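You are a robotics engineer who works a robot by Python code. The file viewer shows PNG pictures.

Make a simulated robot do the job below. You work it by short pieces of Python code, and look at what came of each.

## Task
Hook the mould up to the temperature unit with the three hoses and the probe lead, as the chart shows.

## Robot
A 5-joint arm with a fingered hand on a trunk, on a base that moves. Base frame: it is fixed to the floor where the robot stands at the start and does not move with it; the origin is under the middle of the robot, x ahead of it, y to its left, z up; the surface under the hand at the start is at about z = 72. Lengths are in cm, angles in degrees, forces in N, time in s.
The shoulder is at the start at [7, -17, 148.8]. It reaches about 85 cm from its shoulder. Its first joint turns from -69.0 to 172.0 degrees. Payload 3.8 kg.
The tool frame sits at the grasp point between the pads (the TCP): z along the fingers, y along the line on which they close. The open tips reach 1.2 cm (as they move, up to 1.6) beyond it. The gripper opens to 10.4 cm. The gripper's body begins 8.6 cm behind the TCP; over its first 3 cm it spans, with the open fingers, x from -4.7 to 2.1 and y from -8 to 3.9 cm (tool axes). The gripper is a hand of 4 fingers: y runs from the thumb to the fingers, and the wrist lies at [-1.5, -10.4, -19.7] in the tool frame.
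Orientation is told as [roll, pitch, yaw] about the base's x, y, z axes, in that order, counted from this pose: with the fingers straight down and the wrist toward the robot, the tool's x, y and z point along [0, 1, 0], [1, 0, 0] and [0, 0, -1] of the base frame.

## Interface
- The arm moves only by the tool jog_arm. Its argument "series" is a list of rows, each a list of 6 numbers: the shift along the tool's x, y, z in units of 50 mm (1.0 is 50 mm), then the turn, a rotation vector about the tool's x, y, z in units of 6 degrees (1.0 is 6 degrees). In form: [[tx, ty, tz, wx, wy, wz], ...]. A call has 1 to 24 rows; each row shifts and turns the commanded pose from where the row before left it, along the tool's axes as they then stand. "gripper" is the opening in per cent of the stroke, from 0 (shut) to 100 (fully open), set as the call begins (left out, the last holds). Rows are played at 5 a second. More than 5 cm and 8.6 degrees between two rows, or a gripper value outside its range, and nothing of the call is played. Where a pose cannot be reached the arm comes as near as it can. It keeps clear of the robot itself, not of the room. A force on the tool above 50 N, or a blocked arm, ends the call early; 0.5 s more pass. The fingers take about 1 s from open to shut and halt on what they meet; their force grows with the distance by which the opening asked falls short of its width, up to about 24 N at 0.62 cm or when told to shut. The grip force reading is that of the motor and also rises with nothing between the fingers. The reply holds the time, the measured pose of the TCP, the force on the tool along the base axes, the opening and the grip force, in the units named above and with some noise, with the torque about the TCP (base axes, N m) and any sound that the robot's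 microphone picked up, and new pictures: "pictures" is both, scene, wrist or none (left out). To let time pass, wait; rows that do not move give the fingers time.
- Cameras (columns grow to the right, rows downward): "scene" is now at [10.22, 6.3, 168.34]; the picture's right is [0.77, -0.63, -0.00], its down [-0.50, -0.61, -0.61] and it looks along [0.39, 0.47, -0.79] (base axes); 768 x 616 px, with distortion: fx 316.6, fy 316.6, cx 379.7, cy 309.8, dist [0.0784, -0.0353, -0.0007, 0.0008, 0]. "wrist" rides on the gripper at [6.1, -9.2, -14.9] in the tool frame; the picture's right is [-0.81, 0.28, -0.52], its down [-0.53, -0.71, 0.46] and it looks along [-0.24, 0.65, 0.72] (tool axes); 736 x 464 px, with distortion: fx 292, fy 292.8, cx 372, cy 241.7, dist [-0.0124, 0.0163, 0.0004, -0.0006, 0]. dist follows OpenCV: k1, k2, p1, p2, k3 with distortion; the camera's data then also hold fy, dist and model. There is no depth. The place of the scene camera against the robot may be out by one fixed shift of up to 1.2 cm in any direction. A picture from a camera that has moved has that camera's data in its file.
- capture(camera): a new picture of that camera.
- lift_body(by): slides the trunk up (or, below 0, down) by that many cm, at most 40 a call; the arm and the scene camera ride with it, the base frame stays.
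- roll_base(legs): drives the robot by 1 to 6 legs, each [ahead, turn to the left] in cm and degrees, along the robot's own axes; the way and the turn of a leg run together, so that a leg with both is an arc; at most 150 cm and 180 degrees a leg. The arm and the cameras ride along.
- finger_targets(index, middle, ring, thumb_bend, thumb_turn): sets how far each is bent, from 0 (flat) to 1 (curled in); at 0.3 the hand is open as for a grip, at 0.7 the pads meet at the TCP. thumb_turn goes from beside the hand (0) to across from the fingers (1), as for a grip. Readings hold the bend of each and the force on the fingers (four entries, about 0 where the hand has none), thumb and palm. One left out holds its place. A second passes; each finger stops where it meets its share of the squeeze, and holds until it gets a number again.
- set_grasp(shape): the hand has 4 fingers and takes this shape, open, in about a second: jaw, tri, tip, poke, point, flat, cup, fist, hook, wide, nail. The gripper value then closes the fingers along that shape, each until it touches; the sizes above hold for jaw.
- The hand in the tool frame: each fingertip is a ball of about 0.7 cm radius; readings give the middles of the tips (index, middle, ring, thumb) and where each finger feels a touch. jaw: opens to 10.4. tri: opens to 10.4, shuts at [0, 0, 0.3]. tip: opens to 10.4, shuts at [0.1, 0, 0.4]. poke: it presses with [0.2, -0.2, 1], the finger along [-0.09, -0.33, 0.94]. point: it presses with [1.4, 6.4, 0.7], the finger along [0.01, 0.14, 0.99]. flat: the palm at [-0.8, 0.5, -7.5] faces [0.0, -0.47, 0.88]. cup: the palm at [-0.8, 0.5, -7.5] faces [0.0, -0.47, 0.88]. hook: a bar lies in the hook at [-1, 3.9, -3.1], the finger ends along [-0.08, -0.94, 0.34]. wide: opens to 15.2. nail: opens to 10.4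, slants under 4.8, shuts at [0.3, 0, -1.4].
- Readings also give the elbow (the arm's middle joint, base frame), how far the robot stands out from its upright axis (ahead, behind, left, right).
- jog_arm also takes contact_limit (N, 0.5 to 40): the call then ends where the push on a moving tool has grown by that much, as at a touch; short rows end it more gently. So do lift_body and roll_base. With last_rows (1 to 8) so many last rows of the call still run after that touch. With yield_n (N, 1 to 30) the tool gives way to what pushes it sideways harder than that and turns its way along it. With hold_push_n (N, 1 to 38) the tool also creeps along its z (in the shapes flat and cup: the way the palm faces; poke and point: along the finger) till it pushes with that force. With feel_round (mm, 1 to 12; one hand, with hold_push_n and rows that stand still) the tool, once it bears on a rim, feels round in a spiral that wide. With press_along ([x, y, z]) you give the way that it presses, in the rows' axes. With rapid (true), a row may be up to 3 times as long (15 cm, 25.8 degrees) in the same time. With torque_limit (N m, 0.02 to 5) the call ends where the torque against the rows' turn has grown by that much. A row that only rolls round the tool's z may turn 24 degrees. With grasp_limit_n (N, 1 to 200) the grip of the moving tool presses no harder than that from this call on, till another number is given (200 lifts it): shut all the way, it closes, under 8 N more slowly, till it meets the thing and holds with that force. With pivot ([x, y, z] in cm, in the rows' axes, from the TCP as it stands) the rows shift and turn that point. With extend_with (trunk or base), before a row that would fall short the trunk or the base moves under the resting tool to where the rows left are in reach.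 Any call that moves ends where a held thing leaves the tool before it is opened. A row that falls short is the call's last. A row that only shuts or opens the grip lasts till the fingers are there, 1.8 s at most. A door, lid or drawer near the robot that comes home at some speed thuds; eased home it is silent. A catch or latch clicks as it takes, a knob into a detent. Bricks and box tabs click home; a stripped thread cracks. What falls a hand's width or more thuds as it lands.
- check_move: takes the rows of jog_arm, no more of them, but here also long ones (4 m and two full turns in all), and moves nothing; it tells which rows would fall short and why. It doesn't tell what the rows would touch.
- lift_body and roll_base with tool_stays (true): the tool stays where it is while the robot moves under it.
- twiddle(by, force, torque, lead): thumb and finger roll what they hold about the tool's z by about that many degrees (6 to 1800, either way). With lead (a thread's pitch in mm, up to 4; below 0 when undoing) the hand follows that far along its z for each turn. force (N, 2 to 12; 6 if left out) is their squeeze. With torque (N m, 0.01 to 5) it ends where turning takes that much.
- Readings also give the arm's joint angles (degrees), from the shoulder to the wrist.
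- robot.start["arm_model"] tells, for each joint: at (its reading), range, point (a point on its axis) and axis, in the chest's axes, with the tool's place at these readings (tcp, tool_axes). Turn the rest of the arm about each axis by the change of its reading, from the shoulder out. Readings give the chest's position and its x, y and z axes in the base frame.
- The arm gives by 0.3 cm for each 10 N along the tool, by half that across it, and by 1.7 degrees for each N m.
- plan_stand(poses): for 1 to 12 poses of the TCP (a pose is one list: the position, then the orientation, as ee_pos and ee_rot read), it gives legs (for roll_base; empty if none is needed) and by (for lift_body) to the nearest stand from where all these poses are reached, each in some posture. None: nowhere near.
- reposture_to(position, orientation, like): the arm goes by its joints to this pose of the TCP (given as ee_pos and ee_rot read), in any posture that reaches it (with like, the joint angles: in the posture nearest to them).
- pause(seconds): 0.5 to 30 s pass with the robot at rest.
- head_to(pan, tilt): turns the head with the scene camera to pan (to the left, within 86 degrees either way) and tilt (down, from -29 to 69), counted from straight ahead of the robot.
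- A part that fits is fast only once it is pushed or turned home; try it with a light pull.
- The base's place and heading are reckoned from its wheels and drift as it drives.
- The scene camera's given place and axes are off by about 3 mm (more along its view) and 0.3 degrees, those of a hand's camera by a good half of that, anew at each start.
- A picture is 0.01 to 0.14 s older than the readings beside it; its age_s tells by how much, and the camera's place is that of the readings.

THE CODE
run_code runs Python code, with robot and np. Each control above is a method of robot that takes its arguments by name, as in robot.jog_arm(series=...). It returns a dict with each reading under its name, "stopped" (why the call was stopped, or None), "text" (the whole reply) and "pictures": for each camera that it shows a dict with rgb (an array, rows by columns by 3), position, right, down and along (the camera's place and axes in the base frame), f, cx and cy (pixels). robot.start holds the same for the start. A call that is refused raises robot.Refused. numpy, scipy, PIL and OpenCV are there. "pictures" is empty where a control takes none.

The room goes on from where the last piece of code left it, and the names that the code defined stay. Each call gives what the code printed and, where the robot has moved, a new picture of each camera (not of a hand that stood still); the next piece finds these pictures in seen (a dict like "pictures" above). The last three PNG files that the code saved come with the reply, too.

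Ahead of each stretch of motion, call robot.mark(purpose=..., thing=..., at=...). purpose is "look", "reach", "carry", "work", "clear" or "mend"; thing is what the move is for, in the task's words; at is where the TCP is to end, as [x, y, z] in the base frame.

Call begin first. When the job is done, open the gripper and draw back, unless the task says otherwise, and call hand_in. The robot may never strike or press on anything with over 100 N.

Request:
begin()

```text
The code runs in /workdir/runs/start0.
time_s: 0.0
ee_pos: [49.36, -34.23, 115.36]
ee_rot: [-0.1, -0.1, 0.1]
force: [0.2, -0.5, -0.2]
torque: [0.02, 0.01, 0.01]
finger_gap: 10.36
gripper_force: 0.0
shape: jaw
bend: [0.3, 0.3, 0.3, 0.3, 0.97]
finger forces: [0.0, 0.0, 0.0, 0.1, 0.0, 0.0]
fingertips: [[0.55, 5.85, 0.27], [-1.11, 5.9, 0.41], [-2.83, 5.83, -0.12], [0.06, -5.89, 0.22]]
joint angles: [-52.9, 132.3, 0.0, 113.3, 0.0, -23.3, 132.3]
elbow: [27.11, -41.82, 160.05]
trunk travel left (down, up): [-94.0, 0.0]
robot x, y, heading: [-0.21, -0.06, -0.3]
stands out: [56.9, 27.2, 30.9, 49.7]
chest position: [-0.01, 0.04, 148.74]
chest axes: [[1.0, 0.0, -0.0001], [0.0, 1.0, 0.0002], [0.0001, -0.0002, 1.0]]
head pan, tilt: [50.6, 52.3]
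at 0 s; pictures: scene, wrist
```

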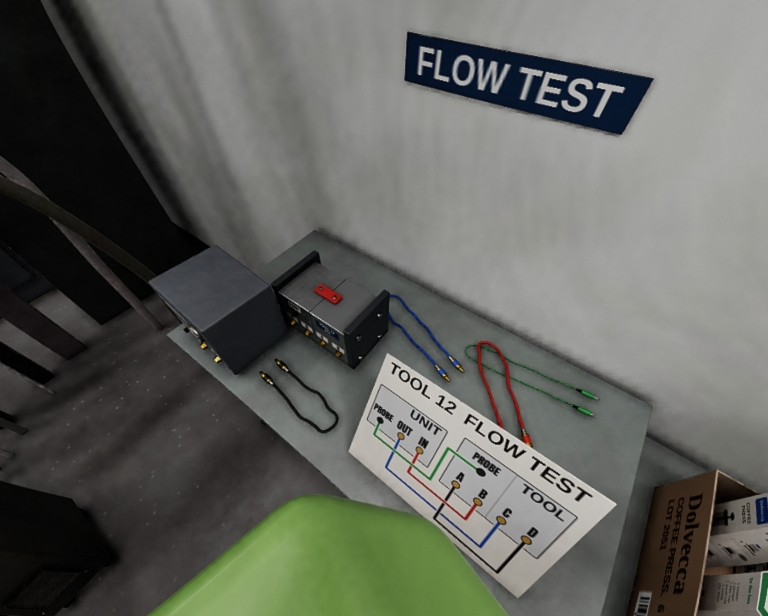

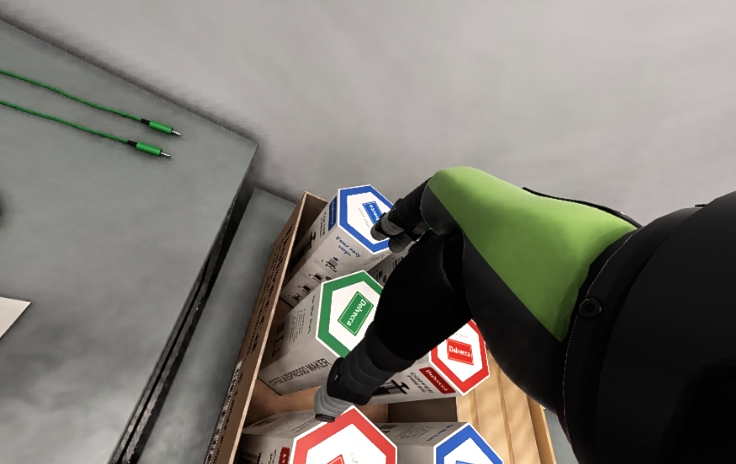

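```python
import json, os
print(robot.start.keys())
for k,v in robot.start.items():
    if k not in ('pictures',): print(k, v)
for c,p in robot.start['pictures'].items():
    print(c, {k:v for k,v in p.items() if k!='rgb'})
print(os.getcwd(), os.listdir('.'))
from PIL import Image
im=Image.fromarray(robot.start['pictures']['scene']['rgb'])
im.crop((130,210,430,450)).resize((1500,1200),Image.LANCZOS).save('a.png')
im.crop((330,280,660,610)).resize((1320,1320),Image.LANCZOS).save('b.png')
```

```text
dict_keys(['stopped', 'text', 'time_s', 'ee_pos', 'ee_rot', 'force', 'torque', 'finger_gap', 'gripper_force', 'shape', 'bend', 'finger forces', 'fingertips', 'joint angles', 'elbow', 'trunk travel left (down, up)', 'robot x, y, heading', 'stands out', 'chest position', 'chest axes', 'head pan, tilt', 'pictures', 'arm_model'])
stopped None
text time_s: 0.0
ee_pos: [49.36, -34.23, 115.36]
ee_rot: [-0.1, -0.1, 0.1]
force: [0.2, -0.5, -0.2]
torque: [0.02, 0.01, 0.01]
finger_gap: 10.36
gripper_force: 0.0
shape: jaw
bend: [0.3, 0.3, 0.3, 0.3, 0.97]
finger forces: [0.0, 0.0, 0.0, 0.1, 0.0, 0.0]
fingertips: [[0.55, 5.85, 0.27], [-1.11, 5.9, 0.41], [-2.83, 5.83, -0.12], [0.06, -5.89, 0.22]]
joint angles: [-52.9, 132.3, 0.0, 113.3, 0.0, -23.3, 132.3]
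elbow: [27.11, -41.82, 160.05]
trunk travel left (down, up): [-94.0, 0.0]
robot x, y, heading: [-0.21, -0.06, -0.3]
stands out: [56.9, 27.2, 30.9, 49.7]
chest position: [-0.01, 0.04, 148.74]
chest axes: [[1.0, 0.0, -0.0001], [0.0, 1.0, 0.0002], [0.0001, -0.0002, 1.0]]
head pan, tilt: [50.6, 52.3]
time_s 0.0
ee_pos [49.36, -34.23, 115.36]
ee_rot [-0.1, -0.1, 0.1]
force [0.2, -0.5, -0.2]
torque [0.02, 0.01, 0.01]
finger_gap 10.36
gripper_force 0.0
shape jaw
bend [0.3, 0.3, 0.3, 0.3, 0.97]
finger forces [0.0, 0.0, 0.0, 0.1, 0.0, 0.0]
fingertips [[0.55, 5.85, 0.27], [-1.11, 5.9, 0.41], [-2.83, 5.83, -0.12], [0.06, -5.89, 0.22]]
joint angles [-52.9, 132.3, 0.0, 113.3, 0.0, -23.3, 132.3]
elbow [27.11, -41.82, 160.05]
trunk travel left (down, up) [-94.0, 0.0]
robot x, y, heading [-0.21, -0.06, -0.3]
stands out [56.9, 27.2, 30.9, 49.7]
chest position [-0.01, 0.04, 148.74]
chest axes [[1.0, 0.0, -0.0001], [0.0, 1.0, 0.0002], [0.0001, -0.0002, 1.0]]
head pan, tilt [50.6, 52.3]
arm_model {'at': [-52.94, 132.29, 0.0, 113.32, 0.0, -23.29, 132.29], 'range': [[-66.0, 170.0], [-23.0, 147.0], [0.0, 0.0], [2.0, 144.0], [0.0, 0.0], [-115.0, 115.0], [-172.0, 172.0]], 'point': [[6.99, -10.01, 0.01], [6.99, -16.92, 0.01], [12.46, -24.46, 4.14], [27.01, -42.04, 11.42], [32.27, -41.39, 3.48], [38.84, -35.75, -13.74], [42.15, -35.75, -18.13]], 'axis': [[0.0, -1.0, 0.0002], [-0.6027, 0.0002, 0.798], [0.0, 0.0, 0.0], [0.5903, 0.673, 0.4457], [0.0, 0.0, 0.0], [0.5903, 0.673, 0.4457], [0.6023, 0.0003, -0.7982]], 'slides': [False, False, False, False, False, False, False], 'tcp': [49.3, -34.25, -33.45], 'tool_axes': [[-0.0003, 1.0, 0.0001], [1.0, 0.0003, 0.0007], [0.0007, 0.0001, -1.0]]}
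scene {'position': array([ 10.22,   6.3 , 168.34]), 'right': array([ 7.732e-01, -6.342e-01, -2.000e-04]), 'down': array([-0.5018, -0.6117, -0.6116]), 'along': array([ 0.3877,  0.473 , -0.7912]), 'f': 316.6, 'cx': 379.7, 'cy': 309.8, 'fy': 316.6, 'dist': array([ 0.0784, -0.0353, -0.0007,  0.0008,  0.    ]), 'model': 'radial', 'age_s': 0.04}
wrist {'position': array([ 40.14, -28.08, 130.31]), 'right': array([ 0.275 , -0.8104,  0.5173]), 'down': array([-0.7129, -0.5329, -0.4559]), 'along': array([ 0.6451, -0.2434, -0.7243]), 'f': 292.0, 'cx': 372.0, 'cy': 241.7, 'fy': 292.8, 'dist': array([-0.0124,  0.0163,  0.0004, -0.0006,  0.    ]), 'model': 'radial', 'age_s': 0.016}
/workdir/runs/start0 ['now.json', '.link', '.new', '.mark', '.shown', 'printed.txt', 'pics']
at 0 s; pictures: a.png, b.png
```

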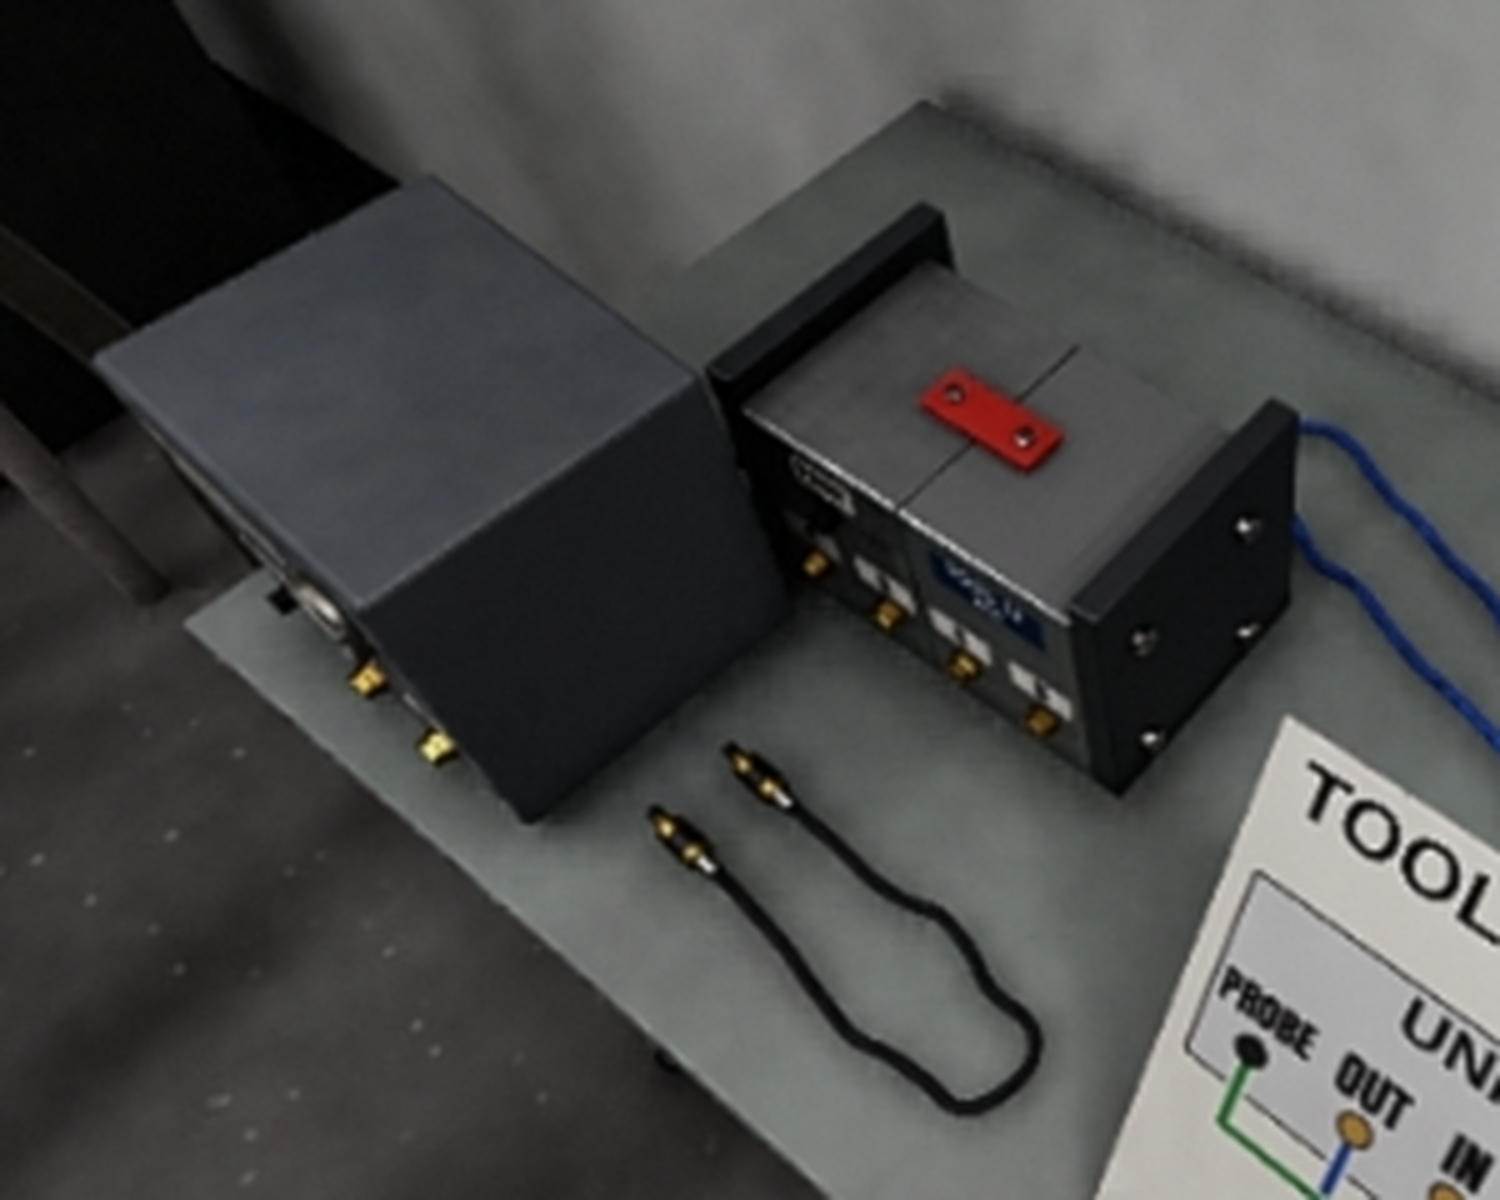

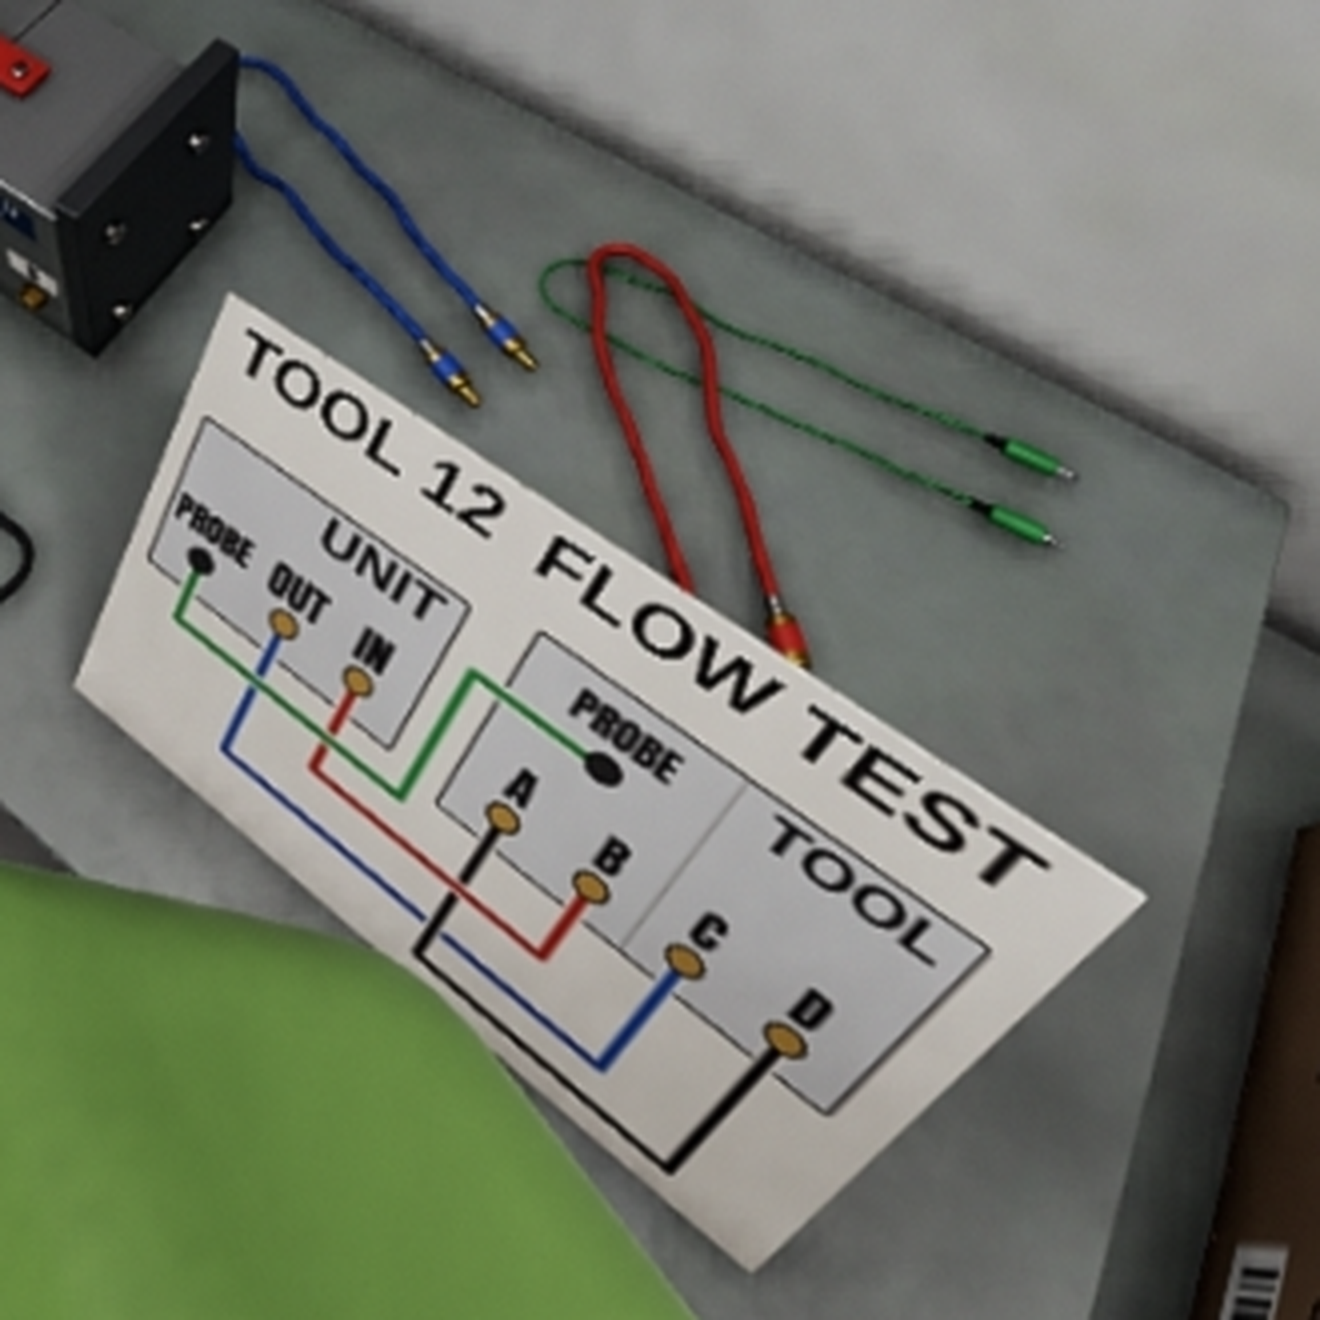

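```python
import cv2
from scipy.spatial.transform import Rotation as Rot
np.set_printoptions(precision=2,suppress=True,linewidth=160)
def Kd(p):
    return np.array([[p['f'],0,p['cx']],[0,p.get('fy',p['f']),p['cy']],[0,0,1.]]), np.array(p['dist'],float)
def Rc(p):
    M=np.array([p['right'],p['down'],p['along']]).T
    U,S,Vt=np.linalg.svd(M); return U@Vt
def ray(p,uv):
    K,d=Kd(p)
    n=cv2.undistortPointsIter(np.array(uv,float).reshape(1,1,2),K,d,None,None,(3,100,1e-9)).ravel()
    v=Rc(p)@np.array([n[0],n[1],1]); return np.array(p['position'],float), v/np.linalg.norm(v)
def onz(p,uv,z):
    o,v=ray(p,uv); return o+v*(z-o[2])/v[2]
def onplane(p,uv,p0,n):
    o,v=ray(p,uv); return o+v*((np.array(p0)-o)@n)/(v@n)
def proj(p,X):
    K,d=Kd(p); X=np.array(X,float).reshape(-1,3)
    Xc=(X-p['position'])@Rc(p)
    uv,_=cv2.projectPoints(Xc,np.zeros(3),np.zeros(3),K,d); return uv.reshape(-1,2).squeeze()
def tri(obs):
    A=np.zeros((3,3));b=np.zeros(3)
    for p,uv in obs:
        o,v=ray(p,uv); M=np.eye(3)-np.outer(v,v); A+=M;b+=M@o
    X=np.linalg.solve(A,b)
    return X,[np.round(proj(p,X)-np.array(uv),1) for p,uv in obs]
def crop(p,box,s=5,name='a.png',grid=None,gam=1.0,pts=None):
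    from PIL import ImageDraw
    rgb=p['rgb'] if isinstance(p,dict) else p
    if gam!=1: rgb=(255*(rgb/255.)**gam).astype(np.uint8)
    im=Image.fromarray(rgb).crop(box); im=im.resize((im.width*s,im.height*s),Image.BICUBIC)
    d=ImageDraw.Draw(im)
    if grid:
        for x in range((box[0]//grid+1)*grid,box[2],grid):
            X=(x-box[0]+.5)*s; d.line([(X,0),(X,12)],fill=(255,255,0)); d.text((X+2,12),str(x),fill=(255,255,0))
            for y in range((box[1]//grid+1)*grid,box[3],grid):
                Y=(y-box[1]+.5)*s; d.point([(X,Y),(X+1,Y),(X-1,Y),(X,Y+1),(X,Y-1)],fill=(0,255,255))
        for y in range((box[1]//grid+1)*grid,box[3],grid):
            Y=(y-box[1]+.5)*s; d.line([(0,Y),(12,Y)],fill=(255,255,0)); d.text((14,Y-4),str(y),fill=(255,255,0))
    if pts is not None:
        for u,v in np.array(pts).reshape(-1,2):
            X=(u-box[0]+.5)*s;Y=(v-box[1]+.5)*s
            d.ellipse([X-3,Y-3,X+3,Y+3],outline=(255,0,255))
    if name: im.save(name)
    return im
S0=robot.start['pictures']['scene'];W0=robot.start['pictures']['wrist']
print(tri([(S0,(598.5,398.3)),(W0,(181,134))]))
print(tri([(S0,(594.5,415.3)),(W0,(171,156))]))
print(tri([(S0,(652,405)),(W0,(258,144))]))
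```

```text
(array([76.68, -3.85, 85.51]), [array([-0.2,  0.2]), array([ 0.3, -0.4])])
(array([71.91, -5.58, 85.1 ]), [array([-0.1,  0.1]), array([ 0.1, -0.1])])
(array([ 85.9 , -13.3 ,  84.91]), [array([-0.6,  0.4]), array([ 0.6, -0.7])])
at 0 s; pictures: none, as the robot has not moved
```

```python
zt=84.7
pts={'tab FL':(167,335),'tab BL':(316,230),'tab BR':(652,405),'tab front':(296,450),'tab right':(603,610),
'unit FR bot':(235.5,374.5),'unit BR bot':(289,332),'mould FR bot':(353.5,369),'mould BR bot':(388,331),
'blk1 tip':(261,372),'blk1 end':(273.5,385),'blk2 tip':(275.5,359),'blk2 end':(288,371),'blk loop':(330,430),
'blue1 tip':(449.5,381),'blue1 end':(435.5,365),'blue2 tip':(463.5,372),'blue2 end':(449,356),'blue loop':(392,295),
'red tip':(531,446),'red end':(523,429),'red loop':(484,342),'gr loop':(465,352),'chart BL':(349,451),'chart BR':(518,598)}
for k,v in pts.items(): print(k,onz(S0,v,zt))
for name,top,bot in [('unit',(202,332),(235.5,374.5)),('mould',(346,332),(353.5,369))]:
    B=onz(S0,bot,zt);o,v=ray(S0,top); t=((B-o)[:2]@v[:2])/(v[:2]@v[:2]); print(name,o+t*v)
# top view
def ortho(p,z,xr,yr,s=10):
    xs=np.arange(xr[1],xr[0],-1/s);ys=np.arange(yr[1],yr[0],-1/s)
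    X,Y=np.meshgrid(xs,ys,indexing='ij');P=np.stack([X,Y,np.full_like(X,z)],-1).reshape(-1,3)
    uv=proj(p,P).reshape(len(xs),len(ys),2).astype(np.float32)
    im=cv2.remap(p['rgb'],uv[...,0],uv[...,1],cv2.INTER_CUBIC)
    im=np.ascontiguousarray(im)
    for x in range(int(np.ceil(xr[0]/10))*10,int(xr[1]),10):
        for y in range(int(np.ceil(yr[0]/10))*10,int(yr[1]),10):
            c=(int((yr[1]-y)*s),int((xr[1]-x)*s)); cv2.circle(im,c,2,(255,255,0),-1); cv2.putText(im,f'{x},{y}',(c[0]+3,c[1]-3),0,0.35,(255,255,0))
    return im
Image.fromarray(ortho(S0,zt,(-10,100),(-25,115),9)).save('a.png')
```

```text
tab FL [-5.52 90.14 84.7 ]
tab BL [ 57.24 104.93  84.7 ]
tab BR [ 86.33 -13.4   84.7 ]
tab front [ 7.68 35.68 84.7 ]
tab right [ 38.34 -25.5   84.7 ]
unit FR bot [ 4.72 64.33 84.7 ]
unit BR bot [23.51 67.59 84.7 ]
mould FR bot [31.5 44.3 84.7]
mould BR bot [47.85 48.06 84.7 ]
blk1 tip [10.55 60.46 84.7 ]
blk1 end [11.4  54.58 84.7 ]
blk2 tip [15.7  61.63 84.7 ]
blk2 end [16.59 55.82 84.7 ]
blk loop [16.7 34.3 84.7]
blue1 tip [50.32 24.12 84.7 ]
blue1 end [50.88 30.12 84.7 ]
blue2 tip [55.49 23.51 84.7 ]
blue2 end [56.14 29.69 84.7 ]
blue loop [58.61 58.61 84.7 ]
red tip [53.09 -0.01 84.7 ]
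red end [55.05  3.58 84.7 ]
red loop [68.02 26.33 84.7 ]
gr loop [60.86 27.62 84.7 ]
chart BL [17.54 27.17 84.7 ]
chart BR [ 27.41 -14.34  84.7 ]
unit [  4.82  64.34 106.34]
mould [ 31.01  44.57 104.2 ]
at 0 s; pictures: a.png
```

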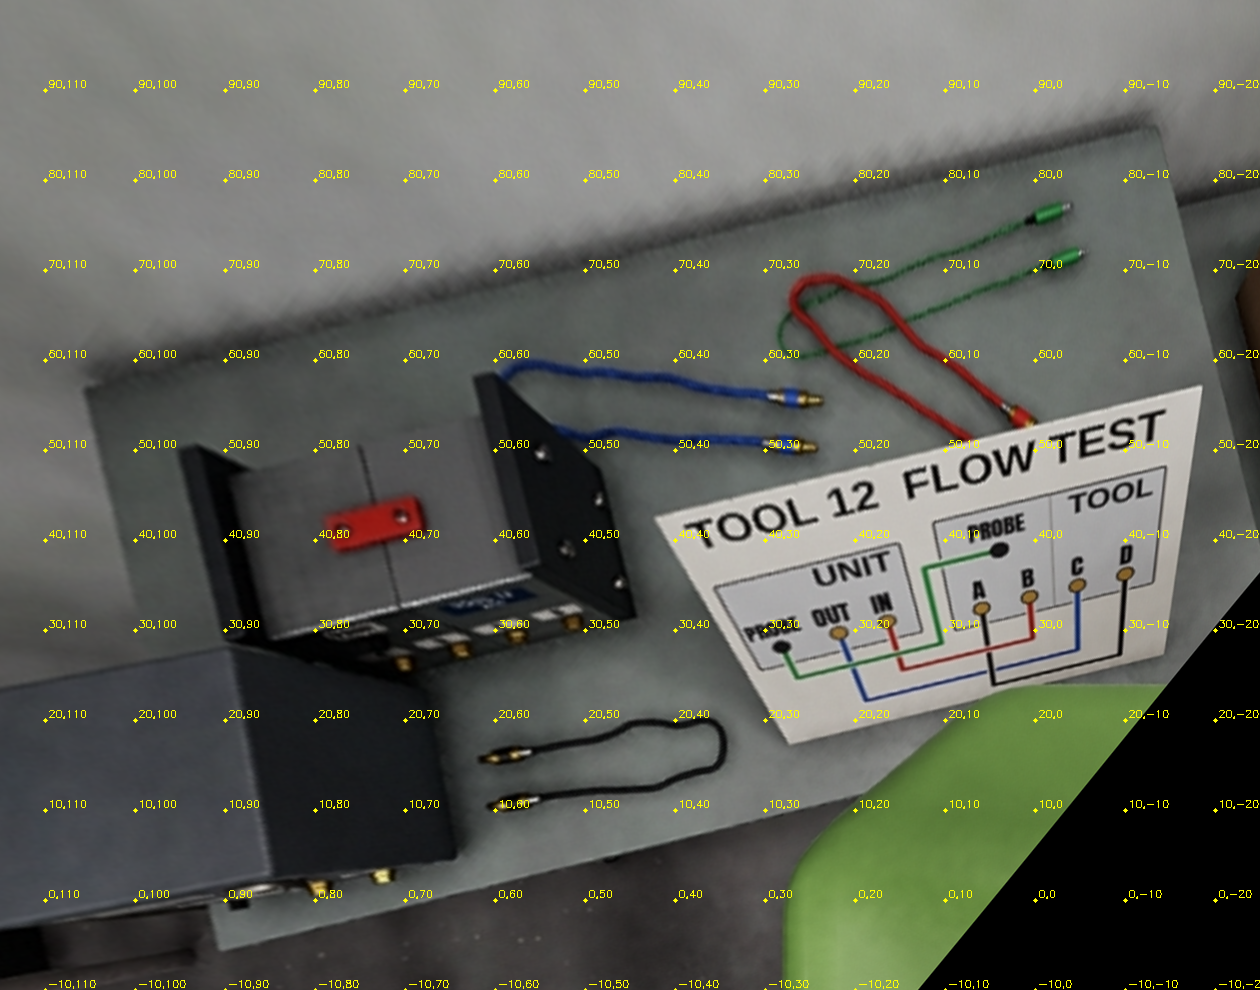

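```python
AM=robot.start['arm_model']
IDX=[0,1,3,5,6]
q0=np.array(AM['at'])[IDX]; QR=np.array(AM['range'])[IDX]
PT=np.array(AM['point'])[IDX]; AX=np.array(AM['axis'])[IDX]; AX/=np.linalg.norm(AX,axis=1)[:,None]
T0=np.array(AM['tcp']); 
def orth(M):
    U,S,Vt=np.linalg.svd(M); return U@Vt
RT0=orth(np.array(AM['tool_axes']).T)
def rod(a,th):
    K=np.array([[0,-a[2],a[1]],[a[2],0,-a[0]],[-a[1],a[0],0]]); return np.eye(3)+np.sin(th)*K+(1-np.cos(th))*K@K
def fk(q,full=False):
    R=np.eye(3);t=np.zeros(3);pts=[];axs=[]
    for i in range(5):
        pts.append(R@PT[i]+t);axs.append(R@AX[i])
        Ri=rod(AX[i],np.radians(q[i]-q0[i])); t=t+R@(PT[i]-Ri@PT[i]); R=R@Ri
    if full: return R@T0+t,R@RT0,np.array(pts),np.array(axs)
    return R@T0+t,R@RT0
for q in ([0,0,0,0,0],[90,0,0,0,0],[0,0,90,0,0],[0,90,0,0,0],[0,0,90,45,0],[0,0,90,0,90],q0):
    p,R,pts,axs=fk(np.array(q,float),True); print(q,'\n tcp',p,'x',R[:,0],'y',R[:,1],'z',R[:,2],'\n elbow',pts[2],'wrist',pts[3],'j7',pts[4],axs[4])
print(robot.plan_stand(poses=[[52,27,86,0,0,180]]))
print(robot.plan_stand(poses=[[52,27,86,0,0,0]]))
print(robot.plan_stand(poses=[[72,-2,86,0,0,0]]))
print(robot.plan_stand(poses=[[72,-2,86,0,0,180]]))
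```

```text
[0, 0, 0, 0, 0] 
 tcp [  3.49 -15.44 -84.33] x [ 0.  1. -0.] y [ 0.8 -0.  -0.6] z [-0.6 -0.  -0.8] 
 elbow [  9.96 -16.93 -33.95] wrist [  7.   -16.93 -62.3 ] j7 [  7.   -16.93 -67.8 ] [ 0. -0. -1.]
[90, 0, 0, 0, 0] 
 tcp [ 91.34 -15.42  -3.49] x [ 0.  1. -0.] y [0.6 0.  0.8] z [ 0.8 -0.  -0.6] 
 elbow [ 40.95 -16.92   2.98] wrist [ 69.3  -16.92   0.02] j7 [ 74.8  -16.92   0.03] [ 1. -0.  0.]
[0, 0, 90, 0, 0] 
 tcp [ 60.34 -15.43 -40.42] x [ 0.  1. -0.] y [0.6 0.  0.8] z [ 0.8 -0.  -0.6] 
 elbow [  9.96 -16.93 -33.95] wrist [ 38.31 -16.93 -36.9 ] j7 [ 43.81 -16.93 -36.9 ] [ 1. -0.  0.]
[0, 90, 0, 0, 0] 
 tcp [   3.48 -101.27   -1.47] x [ 0. -0. -1.] y [ 0.8 -0.6  0. ] z [-0.6 -0.8  0. ] 
 elbow [  9.96 -50.88   0.02] wrist [  7.   -79.23   0.02] j7 [  7.   -84.73   0.02] [ 0. -1.  0.]
[0, 0, 90, 45, 0] 
 tcp [ 56.38 -15.43 -23.81] x [ 0.  1. -0.] y [-0.14  0.    0.99] z [ 0.99 -0.    0.14] 
 elbow [  9.96 -16.93 -33.95] wrist [ 38.31 -16.93 -36.9 ] j7 [ 42.2  -16.93 -33.02] [0.71 0.   0.71]
[0, 0, 90, 0, 90] 
 tcp [ 60.34 -13.41 -35.4 ] x [-0.  0.  1.] y [ 0.6 -0.8  0. ] z [ 0.8  0.6 -0. ] 
 elbow [  9.96 -16.93 -33.95] wrist [ 38.31 -16.93 -36.9 ] j7 [ 43.81 -16.93 -36.9 ] [ 1. -0.  0.]
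[-52.94 132.29 113.32 -23.29 132.29] 
 tcp [ 49.3  -34.25 -33.45] x [-0.  1.  0.] y [1. 0. 0.] z [ 0.  0. -1.] 
 elbow [ 27.01 -42.04  11.42] wrist [ 38.84 -35.75 -13.74] j7 [ 42.15 -35.75 -18.13] [ 0.6  0.  -0.8]
{'stopped': None, 'text': 'legs: None\nby: None', 'legs': None, 'by': None, 'pictures': {}}
{'stopped': None, 'text': 'legs: [[0.0, -78.7], [-38.24, 0.0], [0.0, 93.7]]\nby: -10.0', 'legs': [[0.0, -78.7], [-38.24, 0.0], [0.0, 93.7]], 'by': -10.0, 'pictures': {}}
{'stopped': None, 'text': 'legs: [[0.0, 45.0], [10.61, 0.0], [0.0, -30.0]]\nby: -10.0', 'legs': [[0.0, 45.0], [10.61, 0.0], [0.0, -30.0]], 'by': -10.0, 'pictures': {}}
{'stopped': None, 'text': 'legs: None\nby: None', 'legs': None, 'by': None, 'pictures': {}}
at 0 s; pictures: scene, wrist
```

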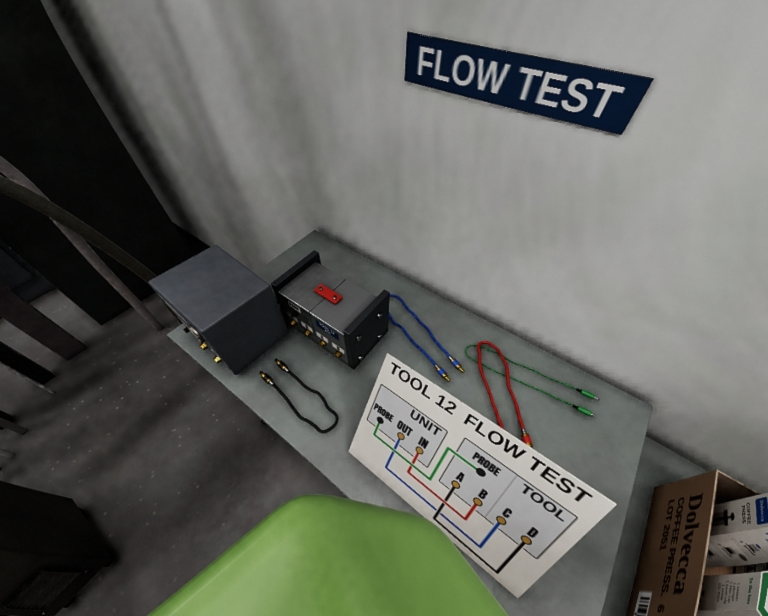

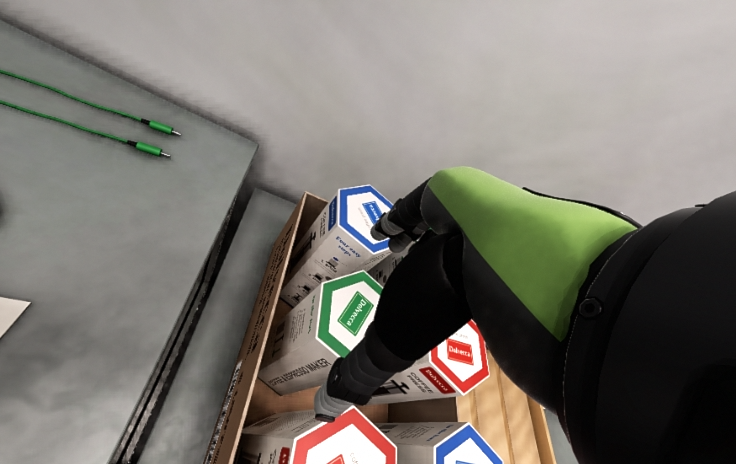

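```python
robot.mark(purpose="look",thing="floor in front of the temperature unit",at=[49.4,-34.2,115.4])
r=robot.head_to(pan=86,tilt=52)
S1=r['pictures']['scene']
print(r['text']); print({k:v for k,v in S1.items() if k!='rgb'})
crop(S1,(0,0,768,616),2,'a.png',gam=0.55)
p=dict(S1);p['rgb']=(255*(S1['rgb']/255.)**0.55).astype(np.uint8)
Image.fromarray(ortho(p,0,(-150,80),(-20,220),5)).save('b.png')
```

```text
time_s: 1.4
ee_pos: [49.36, -34.23, 115.36]
ee_rot: [-0.1, -0.1, 0.1]
force: [-0.5, 1.4, -0.4]
torque: [-0.01, -0.01, 0.0]
finger_gap: 10.36
gripper_force: 0.2
shape: jaw
bend: [0.3, 0.3, 0.3, 0.3, 0.97]
finger forces: [0.0, 0.0, 0.0, 0.1, 0.0, 0.1]
fingertips: [[0.55, 5.85, 0.27], [-1.11, 5.9, 0.41], [-2.83, 5.83, -0.12], [0.06, -5.89, 0.22]]
joint angles: [-52.9, 132.3, 0.0, 113.3, 0.0, -23.3, 132.3]
elbow: [27.11, -41.82, 160.05]
trunk travel left (down, up): [-94.0, 0.0]
robot x, y, heading: [-0.21, -0.06, -0.3]
stands out: [56.9, 27.2, 30.9, 49.7]
chest position: [-0.01, 0.04, 148.74]
chest axes: [[1.0, 0.0, -0.0001], [0.0, 1.0, 0.0002], [0.0001, -0.0002, 1.0]]
head pan, tilt: [85.9, 51.9]
{'position': array([  5.6 ,   8.19, 168.39]), 'right': array([ 1.  , -0.07, -0.  ]), 'down': array([-0.06, -0.79, -0.62]), 'along': array([ 0.04,  0.62, -0.79]), 'f': 316.6, 'cx': 379.7, 'cy': 309.8, 'fy': 316.6, 'dist': array([ 0.08, -0.04, -0.  ,  0.  ,  0.  ]), 'model': 'radial', 'age_s': 0.022}
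at 1 s; pictures: scene, wrist, a.png, b.png
```

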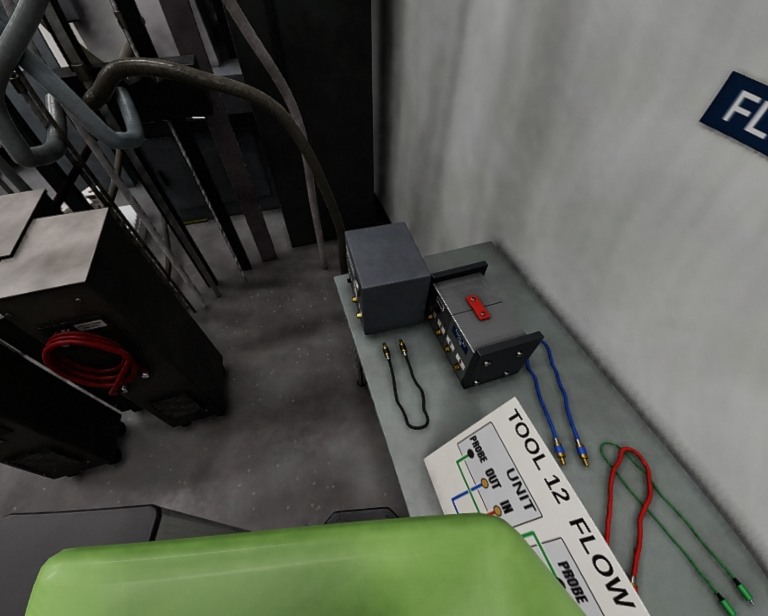

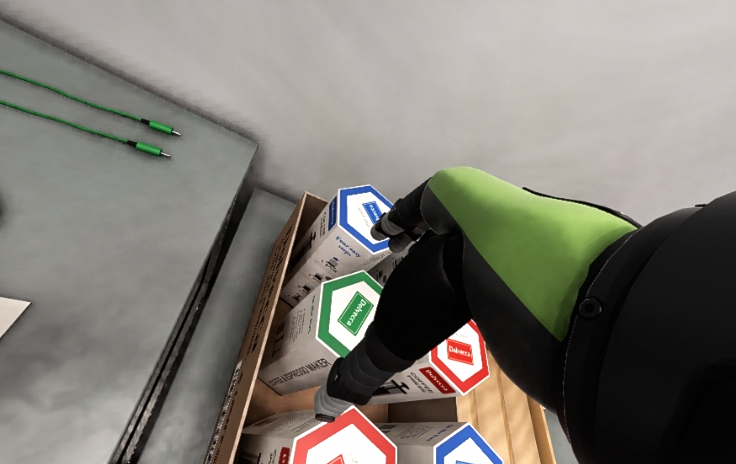

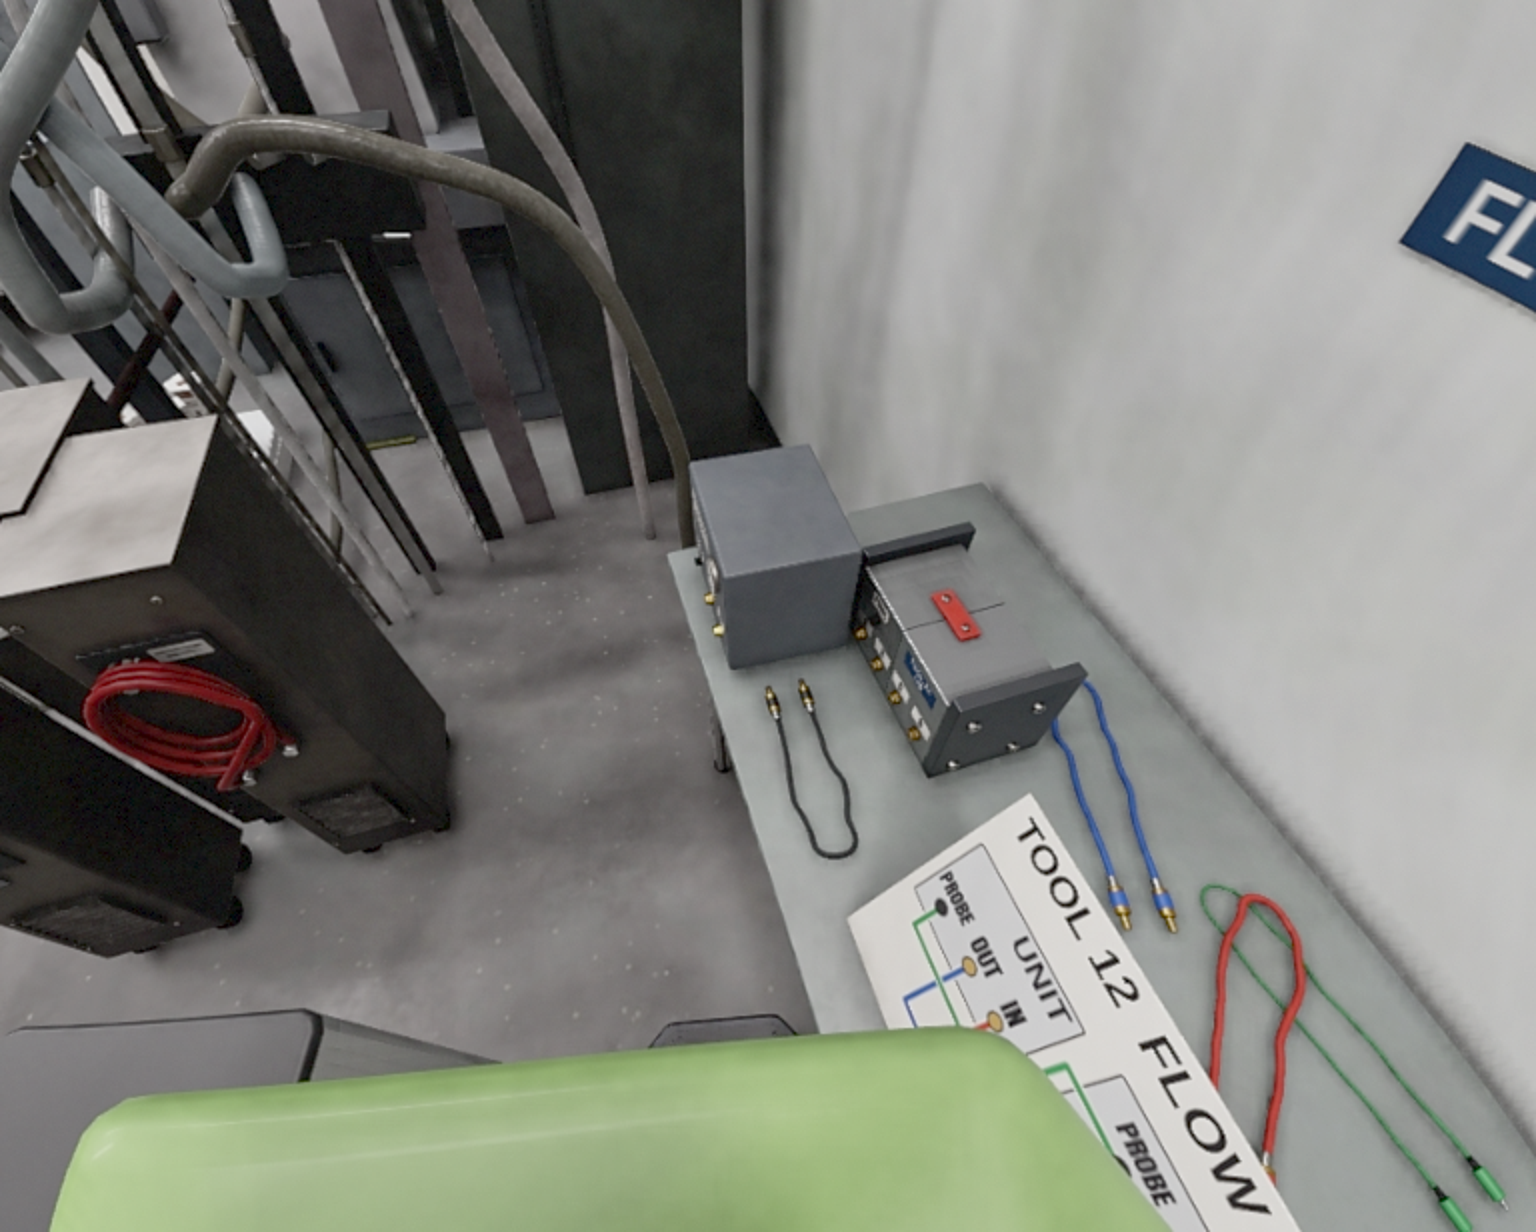

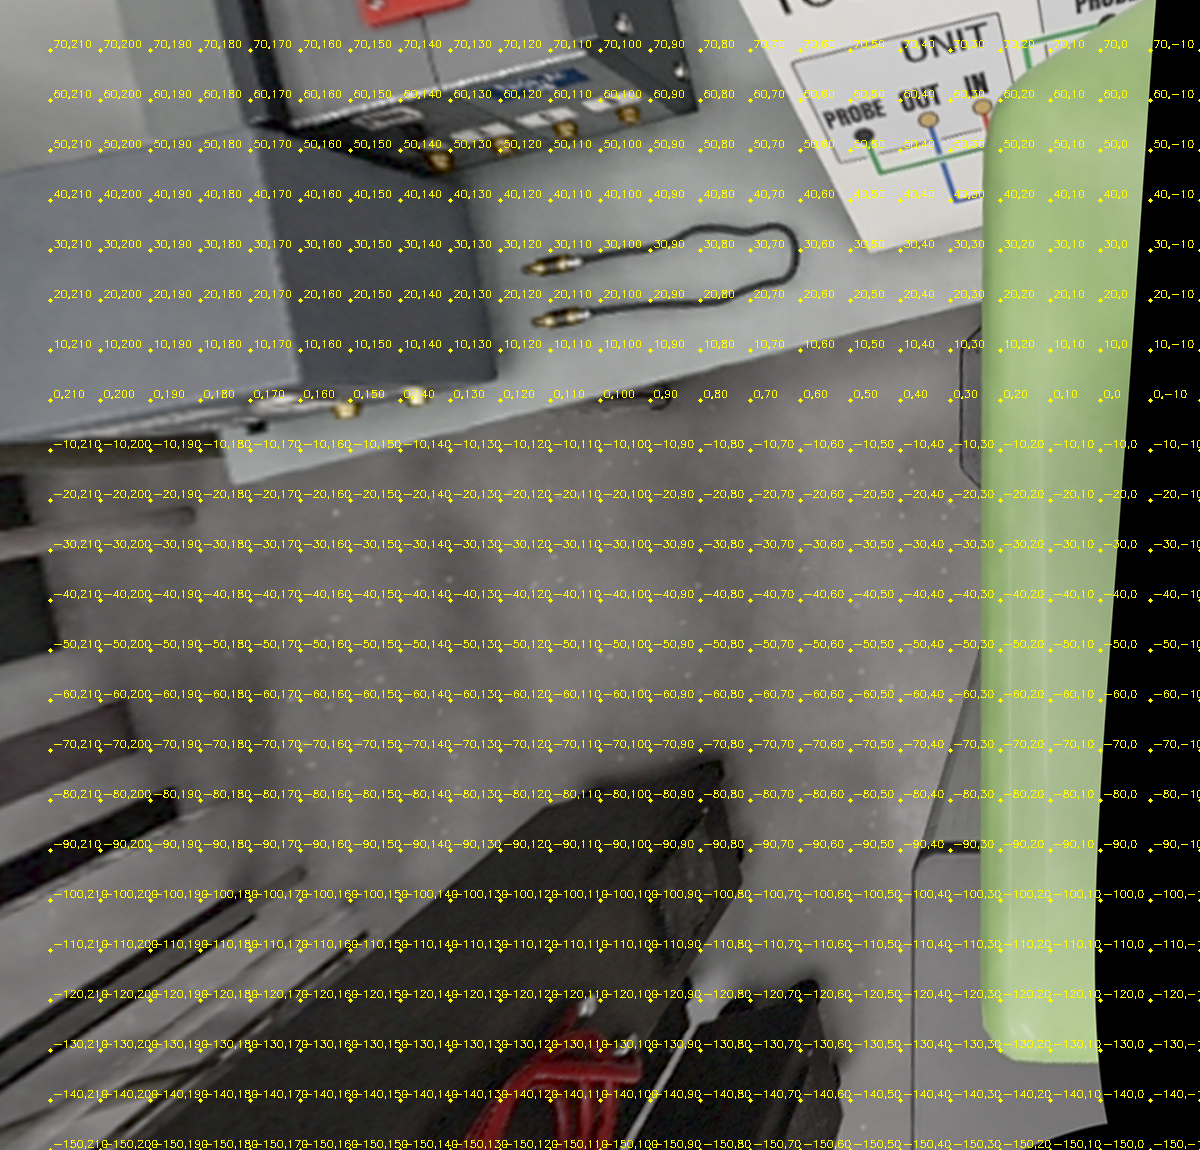

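```python
crop(S1,(325,215,555,400),6,'a.png',grid=10,gam=0.7)
crop(S1,(500,380,768,616),5,'b.png',grid=20,gam=0.8)
crop(W0,(100,100,200,180),12,'c.png',grid=10)
```

```text
at 1 s; pictures: a.png, b.png, c.png
```

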